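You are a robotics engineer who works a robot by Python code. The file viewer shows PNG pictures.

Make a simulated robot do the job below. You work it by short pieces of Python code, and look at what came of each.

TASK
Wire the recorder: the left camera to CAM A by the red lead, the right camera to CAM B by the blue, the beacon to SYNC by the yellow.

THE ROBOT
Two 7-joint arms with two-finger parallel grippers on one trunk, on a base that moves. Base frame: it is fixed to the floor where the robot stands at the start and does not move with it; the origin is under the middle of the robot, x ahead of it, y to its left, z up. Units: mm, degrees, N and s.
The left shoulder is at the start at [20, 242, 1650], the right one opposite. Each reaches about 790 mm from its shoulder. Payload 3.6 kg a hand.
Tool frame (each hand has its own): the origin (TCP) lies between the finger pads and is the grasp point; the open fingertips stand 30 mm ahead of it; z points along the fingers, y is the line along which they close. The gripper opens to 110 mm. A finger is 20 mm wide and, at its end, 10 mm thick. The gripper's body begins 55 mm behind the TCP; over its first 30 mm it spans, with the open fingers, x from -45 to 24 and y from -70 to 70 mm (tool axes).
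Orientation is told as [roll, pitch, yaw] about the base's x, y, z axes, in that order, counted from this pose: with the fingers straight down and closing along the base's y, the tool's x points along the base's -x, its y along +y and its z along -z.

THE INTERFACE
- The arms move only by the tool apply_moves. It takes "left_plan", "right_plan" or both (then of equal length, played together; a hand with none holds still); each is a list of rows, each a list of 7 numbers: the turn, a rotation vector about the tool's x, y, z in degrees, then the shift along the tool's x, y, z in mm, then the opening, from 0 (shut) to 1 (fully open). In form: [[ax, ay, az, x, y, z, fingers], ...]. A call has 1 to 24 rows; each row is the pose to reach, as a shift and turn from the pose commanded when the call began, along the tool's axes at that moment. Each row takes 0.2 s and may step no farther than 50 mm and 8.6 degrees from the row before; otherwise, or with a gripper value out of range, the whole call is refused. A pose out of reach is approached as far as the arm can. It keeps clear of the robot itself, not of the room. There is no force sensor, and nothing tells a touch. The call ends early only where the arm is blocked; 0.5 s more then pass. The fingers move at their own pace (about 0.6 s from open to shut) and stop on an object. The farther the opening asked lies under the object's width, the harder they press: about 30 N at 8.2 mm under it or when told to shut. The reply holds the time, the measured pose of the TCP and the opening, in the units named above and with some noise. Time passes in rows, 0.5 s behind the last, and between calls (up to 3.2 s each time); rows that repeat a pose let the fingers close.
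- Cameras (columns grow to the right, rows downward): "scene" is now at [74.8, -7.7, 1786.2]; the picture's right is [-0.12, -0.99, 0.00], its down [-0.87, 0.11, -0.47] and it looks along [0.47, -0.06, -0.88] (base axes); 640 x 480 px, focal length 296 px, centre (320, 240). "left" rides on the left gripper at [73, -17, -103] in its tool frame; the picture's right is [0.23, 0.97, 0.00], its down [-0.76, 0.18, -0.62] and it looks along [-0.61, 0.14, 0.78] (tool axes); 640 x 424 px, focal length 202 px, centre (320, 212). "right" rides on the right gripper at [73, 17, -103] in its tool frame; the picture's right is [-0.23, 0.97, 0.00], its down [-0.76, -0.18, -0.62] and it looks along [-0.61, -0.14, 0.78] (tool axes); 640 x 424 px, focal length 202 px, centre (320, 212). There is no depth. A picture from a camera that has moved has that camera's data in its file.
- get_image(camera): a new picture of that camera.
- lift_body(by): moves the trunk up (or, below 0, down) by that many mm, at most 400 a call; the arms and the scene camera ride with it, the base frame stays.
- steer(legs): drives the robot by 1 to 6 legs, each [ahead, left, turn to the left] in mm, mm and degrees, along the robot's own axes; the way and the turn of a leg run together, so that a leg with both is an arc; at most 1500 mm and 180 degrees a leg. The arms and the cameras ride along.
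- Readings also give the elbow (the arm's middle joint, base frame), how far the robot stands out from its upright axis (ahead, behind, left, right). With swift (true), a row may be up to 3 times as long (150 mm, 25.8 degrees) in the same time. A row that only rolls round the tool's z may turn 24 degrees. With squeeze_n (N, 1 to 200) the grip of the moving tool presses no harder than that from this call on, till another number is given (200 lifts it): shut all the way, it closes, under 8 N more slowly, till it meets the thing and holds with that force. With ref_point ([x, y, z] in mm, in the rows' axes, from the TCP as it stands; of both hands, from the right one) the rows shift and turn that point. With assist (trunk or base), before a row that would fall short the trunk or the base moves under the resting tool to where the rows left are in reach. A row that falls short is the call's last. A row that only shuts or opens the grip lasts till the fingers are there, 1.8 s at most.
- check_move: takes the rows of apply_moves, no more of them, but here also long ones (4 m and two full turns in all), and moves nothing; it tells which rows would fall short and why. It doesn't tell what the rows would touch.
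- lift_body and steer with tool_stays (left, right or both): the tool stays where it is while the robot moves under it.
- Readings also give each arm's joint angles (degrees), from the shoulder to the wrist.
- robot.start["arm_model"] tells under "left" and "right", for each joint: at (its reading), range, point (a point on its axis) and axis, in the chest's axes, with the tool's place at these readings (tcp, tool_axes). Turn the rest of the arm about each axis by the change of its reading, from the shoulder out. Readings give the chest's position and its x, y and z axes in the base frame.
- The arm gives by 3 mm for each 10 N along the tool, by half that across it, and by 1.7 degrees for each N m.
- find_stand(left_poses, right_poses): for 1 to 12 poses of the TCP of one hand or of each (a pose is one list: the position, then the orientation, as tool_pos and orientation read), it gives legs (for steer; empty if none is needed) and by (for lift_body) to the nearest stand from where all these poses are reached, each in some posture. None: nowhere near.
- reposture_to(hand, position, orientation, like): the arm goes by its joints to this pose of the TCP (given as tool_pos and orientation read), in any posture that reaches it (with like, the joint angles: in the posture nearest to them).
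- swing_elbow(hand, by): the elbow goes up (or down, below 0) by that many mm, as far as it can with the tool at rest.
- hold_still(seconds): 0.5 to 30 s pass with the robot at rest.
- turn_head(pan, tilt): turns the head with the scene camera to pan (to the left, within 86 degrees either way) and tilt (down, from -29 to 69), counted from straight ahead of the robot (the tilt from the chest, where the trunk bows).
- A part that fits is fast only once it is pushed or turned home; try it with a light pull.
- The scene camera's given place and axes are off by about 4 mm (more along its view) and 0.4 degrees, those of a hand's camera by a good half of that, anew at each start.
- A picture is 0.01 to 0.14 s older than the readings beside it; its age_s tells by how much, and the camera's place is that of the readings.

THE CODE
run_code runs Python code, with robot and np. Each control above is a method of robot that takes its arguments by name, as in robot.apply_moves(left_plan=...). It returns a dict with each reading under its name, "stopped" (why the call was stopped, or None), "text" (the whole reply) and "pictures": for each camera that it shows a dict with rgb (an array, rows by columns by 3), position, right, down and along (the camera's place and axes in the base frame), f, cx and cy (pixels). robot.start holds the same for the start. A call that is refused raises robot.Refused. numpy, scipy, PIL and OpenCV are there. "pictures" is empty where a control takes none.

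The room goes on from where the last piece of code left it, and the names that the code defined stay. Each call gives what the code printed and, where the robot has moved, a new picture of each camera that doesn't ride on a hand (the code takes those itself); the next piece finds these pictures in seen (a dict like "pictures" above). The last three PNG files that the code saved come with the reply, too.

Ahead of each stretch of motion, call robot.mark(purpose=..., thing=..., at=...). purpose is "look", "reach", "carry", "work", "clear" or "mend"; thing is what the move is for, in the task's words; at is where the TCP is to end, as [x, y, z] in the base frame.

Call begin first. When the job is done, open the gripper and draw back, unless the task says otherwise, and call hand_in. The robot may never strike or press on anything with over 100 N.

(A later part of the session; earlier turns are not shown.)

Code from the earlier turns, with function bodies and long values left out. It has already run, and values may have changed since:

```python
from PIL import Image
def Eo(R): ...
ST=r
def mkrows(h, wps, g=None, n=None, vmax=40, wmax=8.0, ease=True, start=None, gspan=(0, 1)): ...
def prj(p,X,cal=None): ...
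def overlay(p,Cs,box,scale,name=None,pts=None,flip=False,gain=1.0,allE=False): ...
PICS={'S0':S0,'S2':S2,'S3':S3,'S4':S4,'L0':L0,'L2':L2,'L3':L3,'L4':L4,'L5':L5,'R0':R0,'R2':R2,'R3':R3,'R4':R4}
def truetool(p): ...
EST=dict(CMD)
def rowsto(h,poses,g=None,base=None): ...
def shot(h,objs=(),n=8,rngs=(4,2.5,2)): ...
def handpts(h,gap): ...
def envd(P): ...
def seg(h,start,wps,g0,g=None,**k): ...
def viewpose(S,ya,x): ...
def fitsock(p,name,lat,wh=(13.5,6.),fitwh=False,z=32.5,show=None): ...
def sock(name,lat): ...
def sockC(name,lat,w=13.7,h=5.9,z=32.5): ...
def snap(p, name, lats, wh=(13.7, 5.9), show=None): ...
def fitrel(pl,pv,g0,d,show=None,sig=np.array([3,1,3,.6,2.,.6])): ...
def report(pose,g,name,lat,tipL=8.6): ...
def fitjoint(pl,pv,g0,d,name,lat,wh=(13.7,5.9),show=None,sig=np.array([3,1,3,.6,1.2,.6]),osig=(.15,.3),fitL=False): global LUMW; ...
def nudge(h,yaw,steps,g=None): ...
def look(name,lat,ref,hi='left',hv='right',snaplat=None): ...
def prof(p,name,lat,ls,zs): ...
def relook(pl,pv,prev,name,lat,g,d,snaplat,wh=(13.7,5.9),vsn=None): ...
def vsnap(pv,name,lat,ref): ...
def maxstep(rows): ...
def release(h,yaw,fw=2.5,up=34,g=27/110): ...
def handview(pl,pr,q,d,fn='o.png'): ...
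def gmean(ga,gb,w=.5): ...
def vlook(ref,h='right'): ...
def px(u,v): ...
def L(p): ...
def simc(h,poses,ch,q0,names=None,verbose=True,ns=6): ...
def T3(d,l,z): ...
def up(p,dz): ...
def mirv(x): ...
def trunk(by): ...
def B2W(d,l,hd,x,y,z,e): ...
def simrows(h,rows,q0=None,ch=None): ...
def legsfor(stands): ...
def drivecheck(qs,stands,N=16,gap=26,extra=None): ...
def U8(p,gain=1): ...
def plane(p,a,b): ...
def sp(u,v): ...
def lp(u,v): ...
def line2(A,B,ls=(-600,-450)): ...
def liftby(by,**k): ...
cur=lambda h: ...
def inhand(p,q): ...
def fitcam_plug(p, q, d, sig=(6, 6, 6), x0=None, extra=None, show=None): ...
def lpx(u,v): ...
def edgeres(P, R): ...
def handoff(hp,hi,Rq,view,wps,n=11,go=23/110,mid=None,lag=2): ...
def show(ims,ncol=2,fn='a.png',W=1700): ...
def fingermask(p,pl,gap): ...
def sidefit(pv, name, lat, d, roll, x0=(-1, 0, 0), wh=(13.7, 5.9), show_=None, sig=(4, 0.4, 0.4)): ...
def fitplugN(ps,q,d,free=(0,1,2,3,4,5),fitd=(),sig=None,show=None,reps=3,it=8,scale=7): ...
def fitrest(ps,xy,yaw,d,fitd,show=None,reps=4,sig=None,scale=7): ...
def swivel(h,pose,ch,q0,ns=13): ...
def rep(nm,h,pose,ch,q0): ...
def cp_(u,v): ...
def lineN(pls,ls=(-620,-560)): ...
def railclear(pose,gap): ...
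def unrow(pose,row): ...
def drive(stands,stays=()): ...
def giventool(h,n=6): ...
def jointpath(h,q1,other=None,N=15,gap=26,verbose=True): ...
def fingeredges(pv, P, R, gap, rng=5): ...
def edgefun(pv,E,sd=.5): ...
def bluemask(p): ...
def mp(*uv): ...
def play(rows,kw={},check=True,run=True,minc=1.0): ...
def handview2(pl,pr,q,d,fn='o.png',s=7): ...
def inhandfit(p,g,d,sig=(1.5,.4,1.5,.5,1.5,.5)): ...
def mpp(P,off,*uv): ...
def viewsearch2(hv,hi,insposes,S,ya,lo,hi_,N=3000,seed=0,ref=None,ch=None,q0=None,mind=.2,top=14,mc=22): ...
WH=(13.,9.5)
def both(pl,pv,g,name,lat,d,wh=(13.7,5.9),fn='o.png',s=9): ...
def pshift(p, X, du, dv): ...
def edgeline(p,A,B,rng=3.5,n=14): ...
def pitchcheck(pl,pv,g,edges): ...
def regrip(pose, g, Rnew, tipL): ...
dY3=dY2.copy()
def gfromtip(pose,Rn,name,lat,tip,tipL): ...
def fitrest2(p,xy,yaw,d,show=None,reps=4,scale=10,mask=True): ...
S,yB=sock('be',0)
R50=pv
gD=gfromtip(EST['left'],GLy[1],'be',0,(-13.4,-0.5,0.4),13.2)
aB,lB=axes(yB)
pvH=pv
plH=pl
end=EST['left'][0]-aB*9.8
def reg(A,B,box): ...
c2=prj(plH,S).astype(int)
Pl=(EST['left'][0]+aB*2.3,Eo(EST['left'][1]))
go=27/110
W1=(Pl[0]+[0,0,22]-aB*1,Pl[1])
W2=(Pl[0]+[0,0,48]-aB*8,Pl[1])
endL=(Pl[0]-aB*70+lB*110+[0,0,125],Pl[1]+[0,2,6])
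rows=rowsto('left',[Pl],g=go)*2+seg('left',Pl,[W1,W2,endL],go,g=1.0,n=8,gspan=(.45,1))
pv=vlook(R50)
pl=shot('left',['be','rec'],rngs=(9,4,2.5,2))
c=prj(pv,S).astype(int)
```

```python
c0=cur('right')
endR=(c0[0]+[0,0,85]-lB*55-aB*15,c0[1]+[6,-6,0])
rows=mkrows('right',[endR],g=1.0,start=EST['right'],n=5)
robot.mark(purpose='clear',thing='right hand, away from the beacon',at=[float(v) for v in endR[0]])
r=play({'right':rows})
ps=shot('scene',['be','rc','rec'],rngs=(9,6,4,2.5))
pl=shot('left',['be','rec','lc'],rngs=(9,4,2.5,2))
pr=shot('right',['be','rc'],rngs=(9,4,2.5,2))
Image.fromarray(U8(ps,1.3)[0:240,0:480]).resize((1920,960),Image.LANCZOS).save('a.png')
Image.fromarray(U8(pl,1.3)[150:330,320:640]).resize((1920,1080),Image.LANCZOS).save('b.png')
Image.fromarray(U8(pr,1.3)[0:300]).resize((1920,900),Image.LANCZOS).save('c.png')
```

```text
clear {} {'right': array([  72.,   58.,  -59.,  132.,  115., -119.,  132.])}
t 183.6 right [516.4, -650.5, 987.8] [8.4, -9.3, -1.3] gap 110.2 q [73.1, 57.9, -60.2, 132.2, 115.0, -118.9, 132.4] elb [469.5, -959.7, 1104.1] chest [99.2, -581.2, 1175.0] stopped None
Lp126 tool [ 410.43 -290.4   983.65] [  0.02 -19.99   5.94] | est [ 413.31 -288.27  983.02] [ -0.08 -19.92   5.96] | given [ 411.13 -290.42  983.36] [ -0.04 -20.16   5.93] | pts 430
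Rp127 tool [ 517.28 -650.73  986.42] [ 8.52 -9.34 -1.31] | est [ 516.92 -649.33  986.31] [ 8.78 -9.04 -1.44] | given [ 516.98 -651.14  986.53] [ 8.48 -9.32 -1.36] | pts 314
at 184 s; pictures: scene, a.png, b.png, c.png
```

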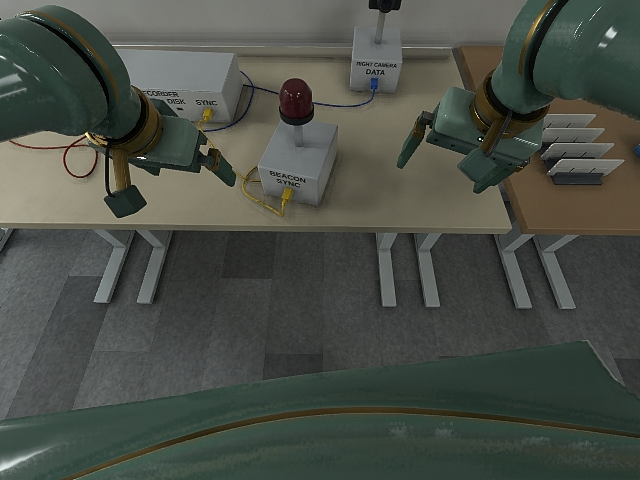

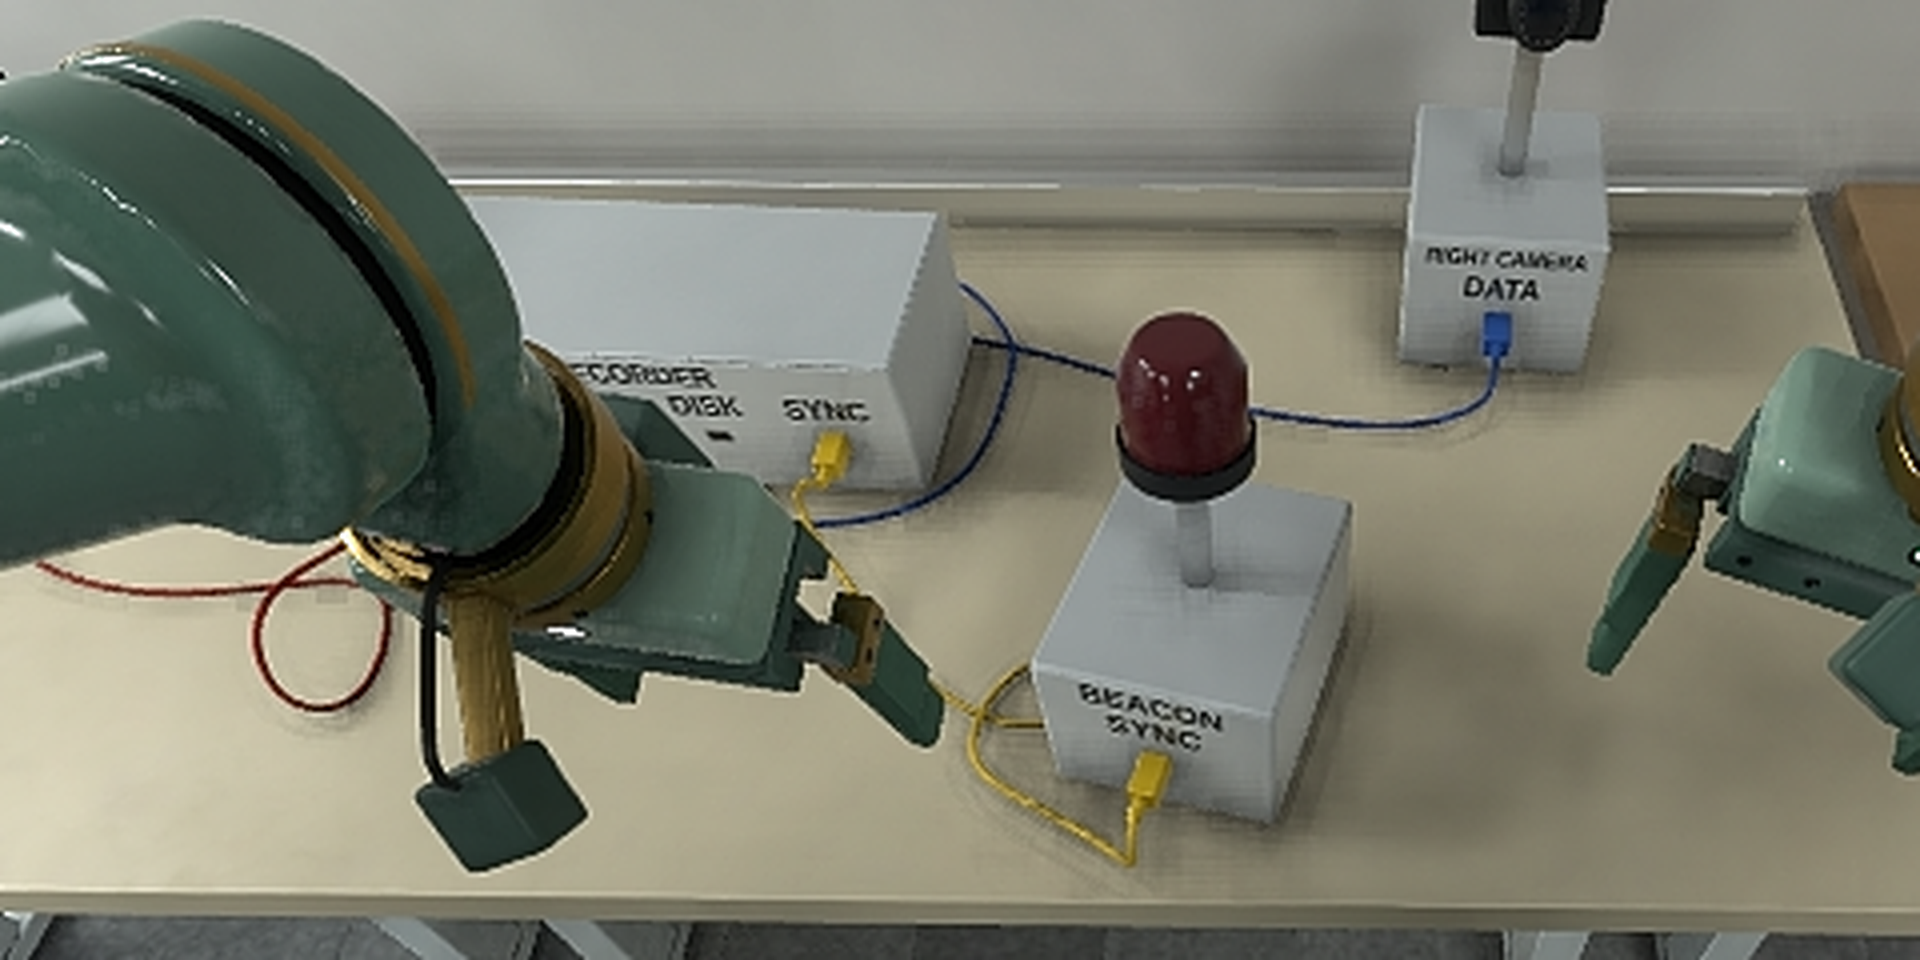

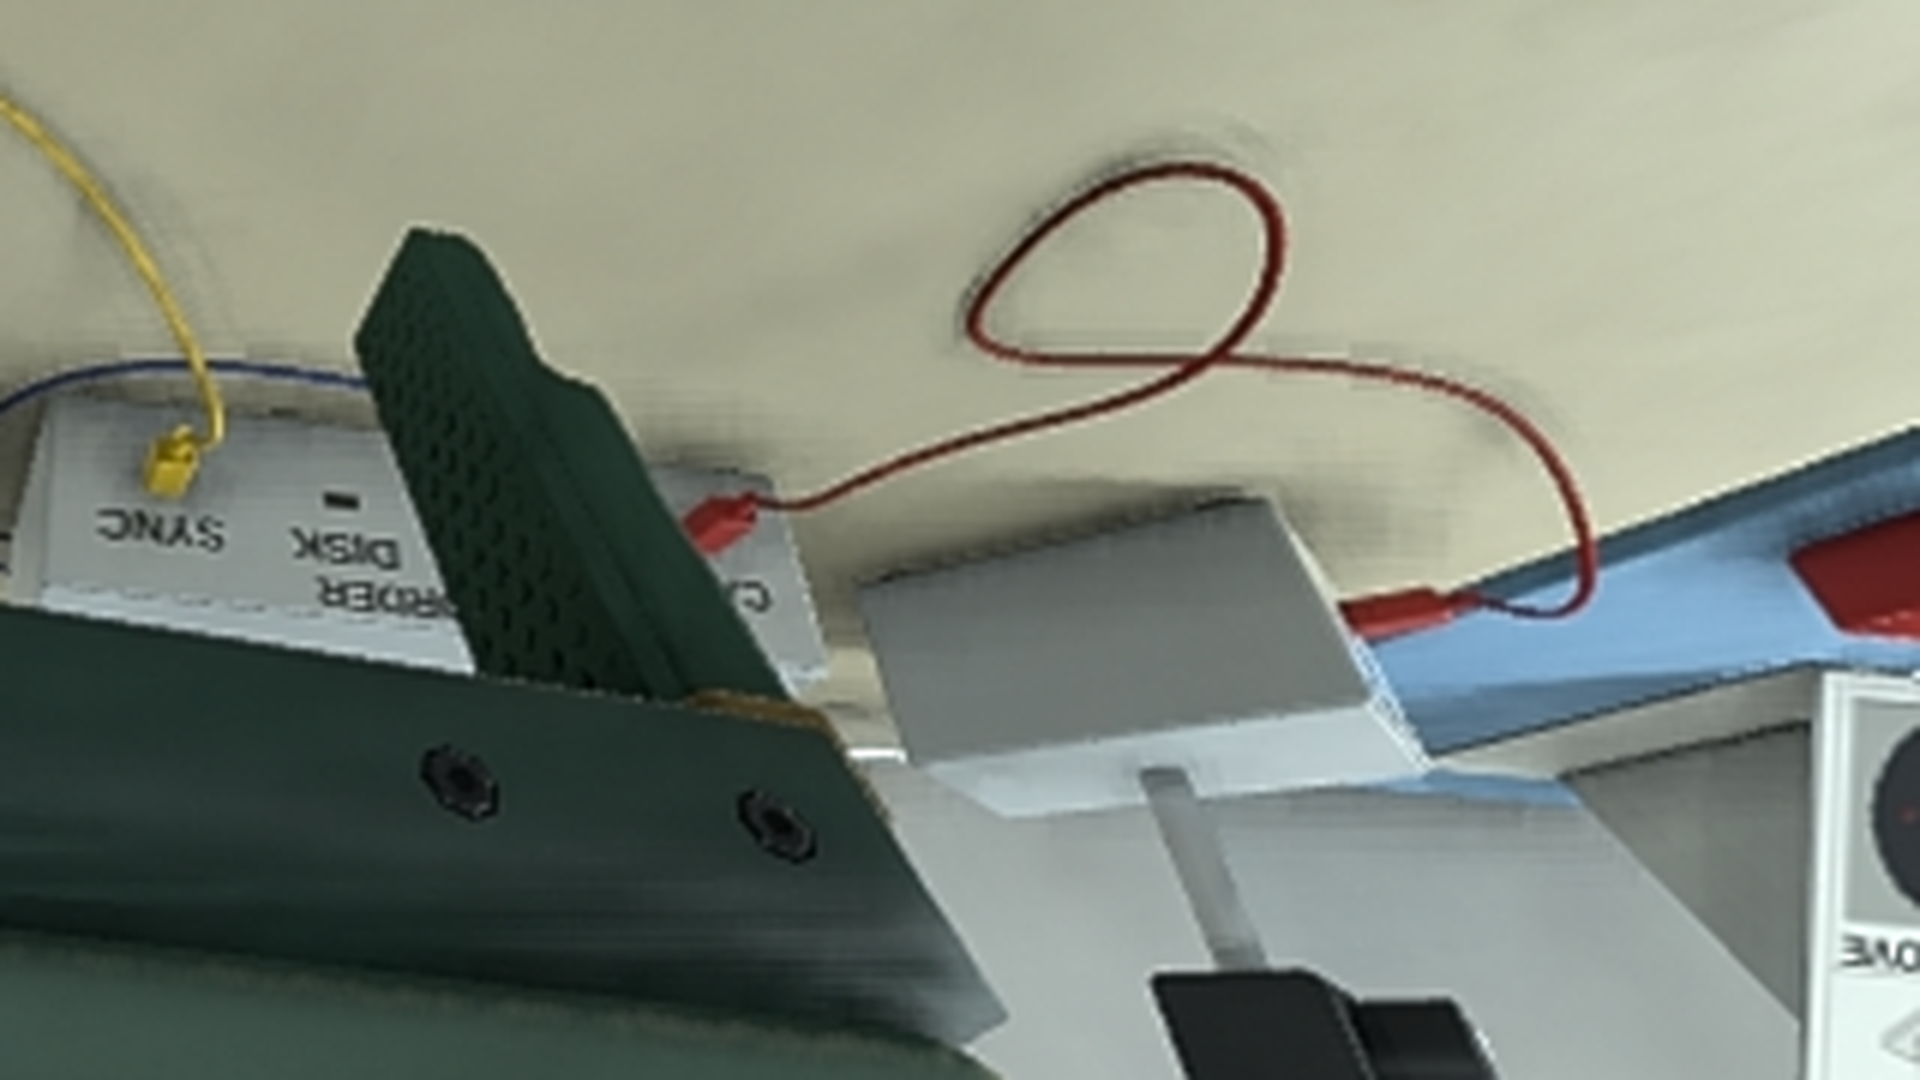

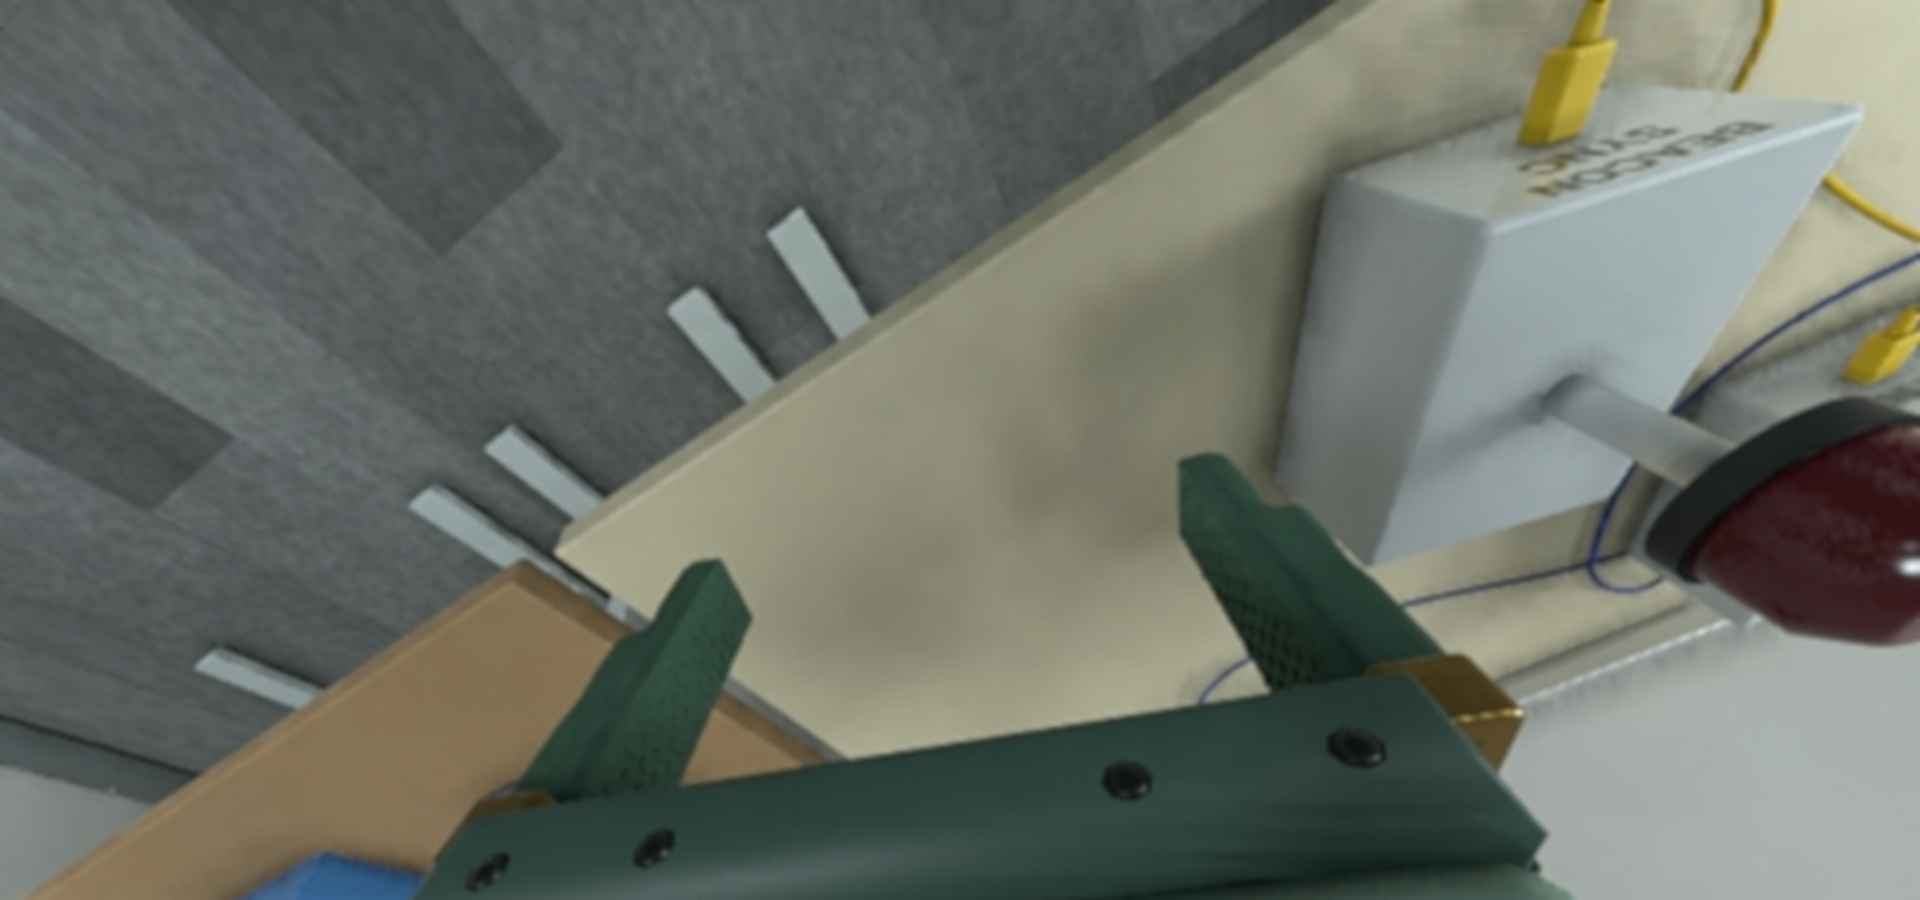

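```python
ims=[]
for nm in ('Lp113','Lp123'):
    P=PICS[nm];c=prj(P,sock('rec',40)[0]).astype(int);print(nm,P['t'],c)
    ims.append(overlay(P,[],(max(c[0]-90,0),c[1]-45,min(c[0]+70,640),c[1]+45),6,gain=1.4))
show(ims,2,'o.png')
print({h:round(min(envd(handpts(h,110)@EST[h][1].T+EST[h][0]).values())) for h in EST},ST['left_finger_gap'],ST['right_finger_gap'])
```

```text
Lp113 170.6 [517 160]
Lp123 179.4 [527 290]
{'left': 108, 'right': 146} 109.6 110.2
at 184 s; pictures: o.png
```

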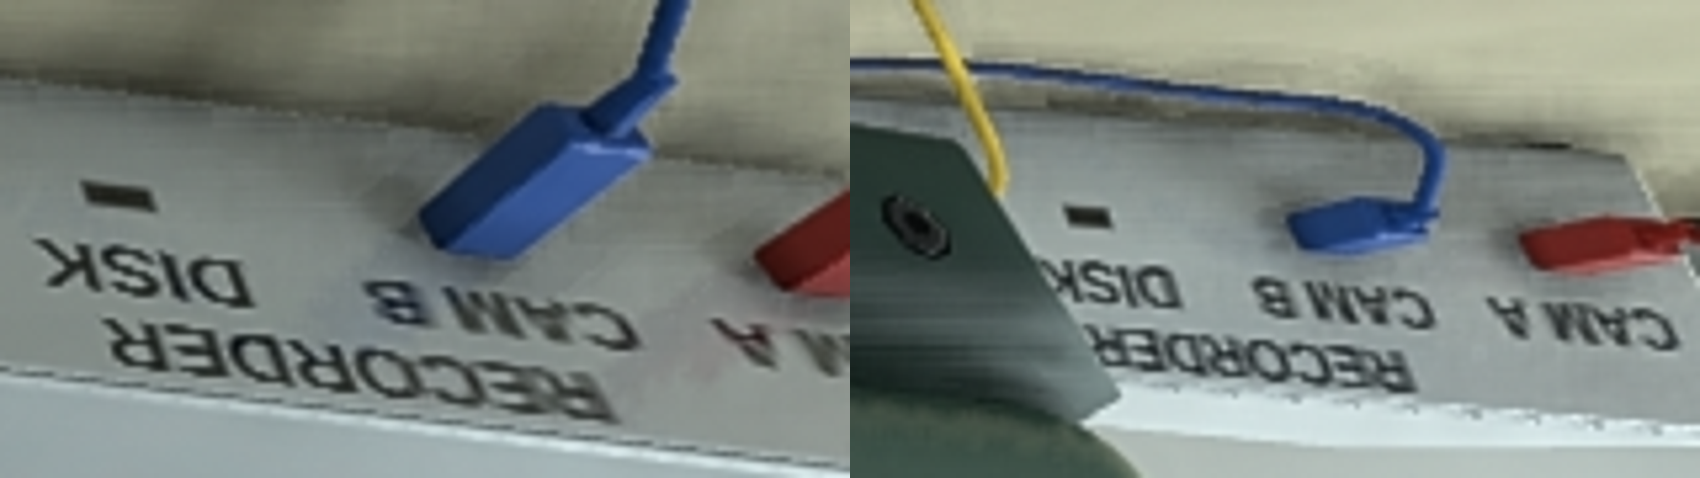

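Request:
hand_in()

```text
Handed in.
```

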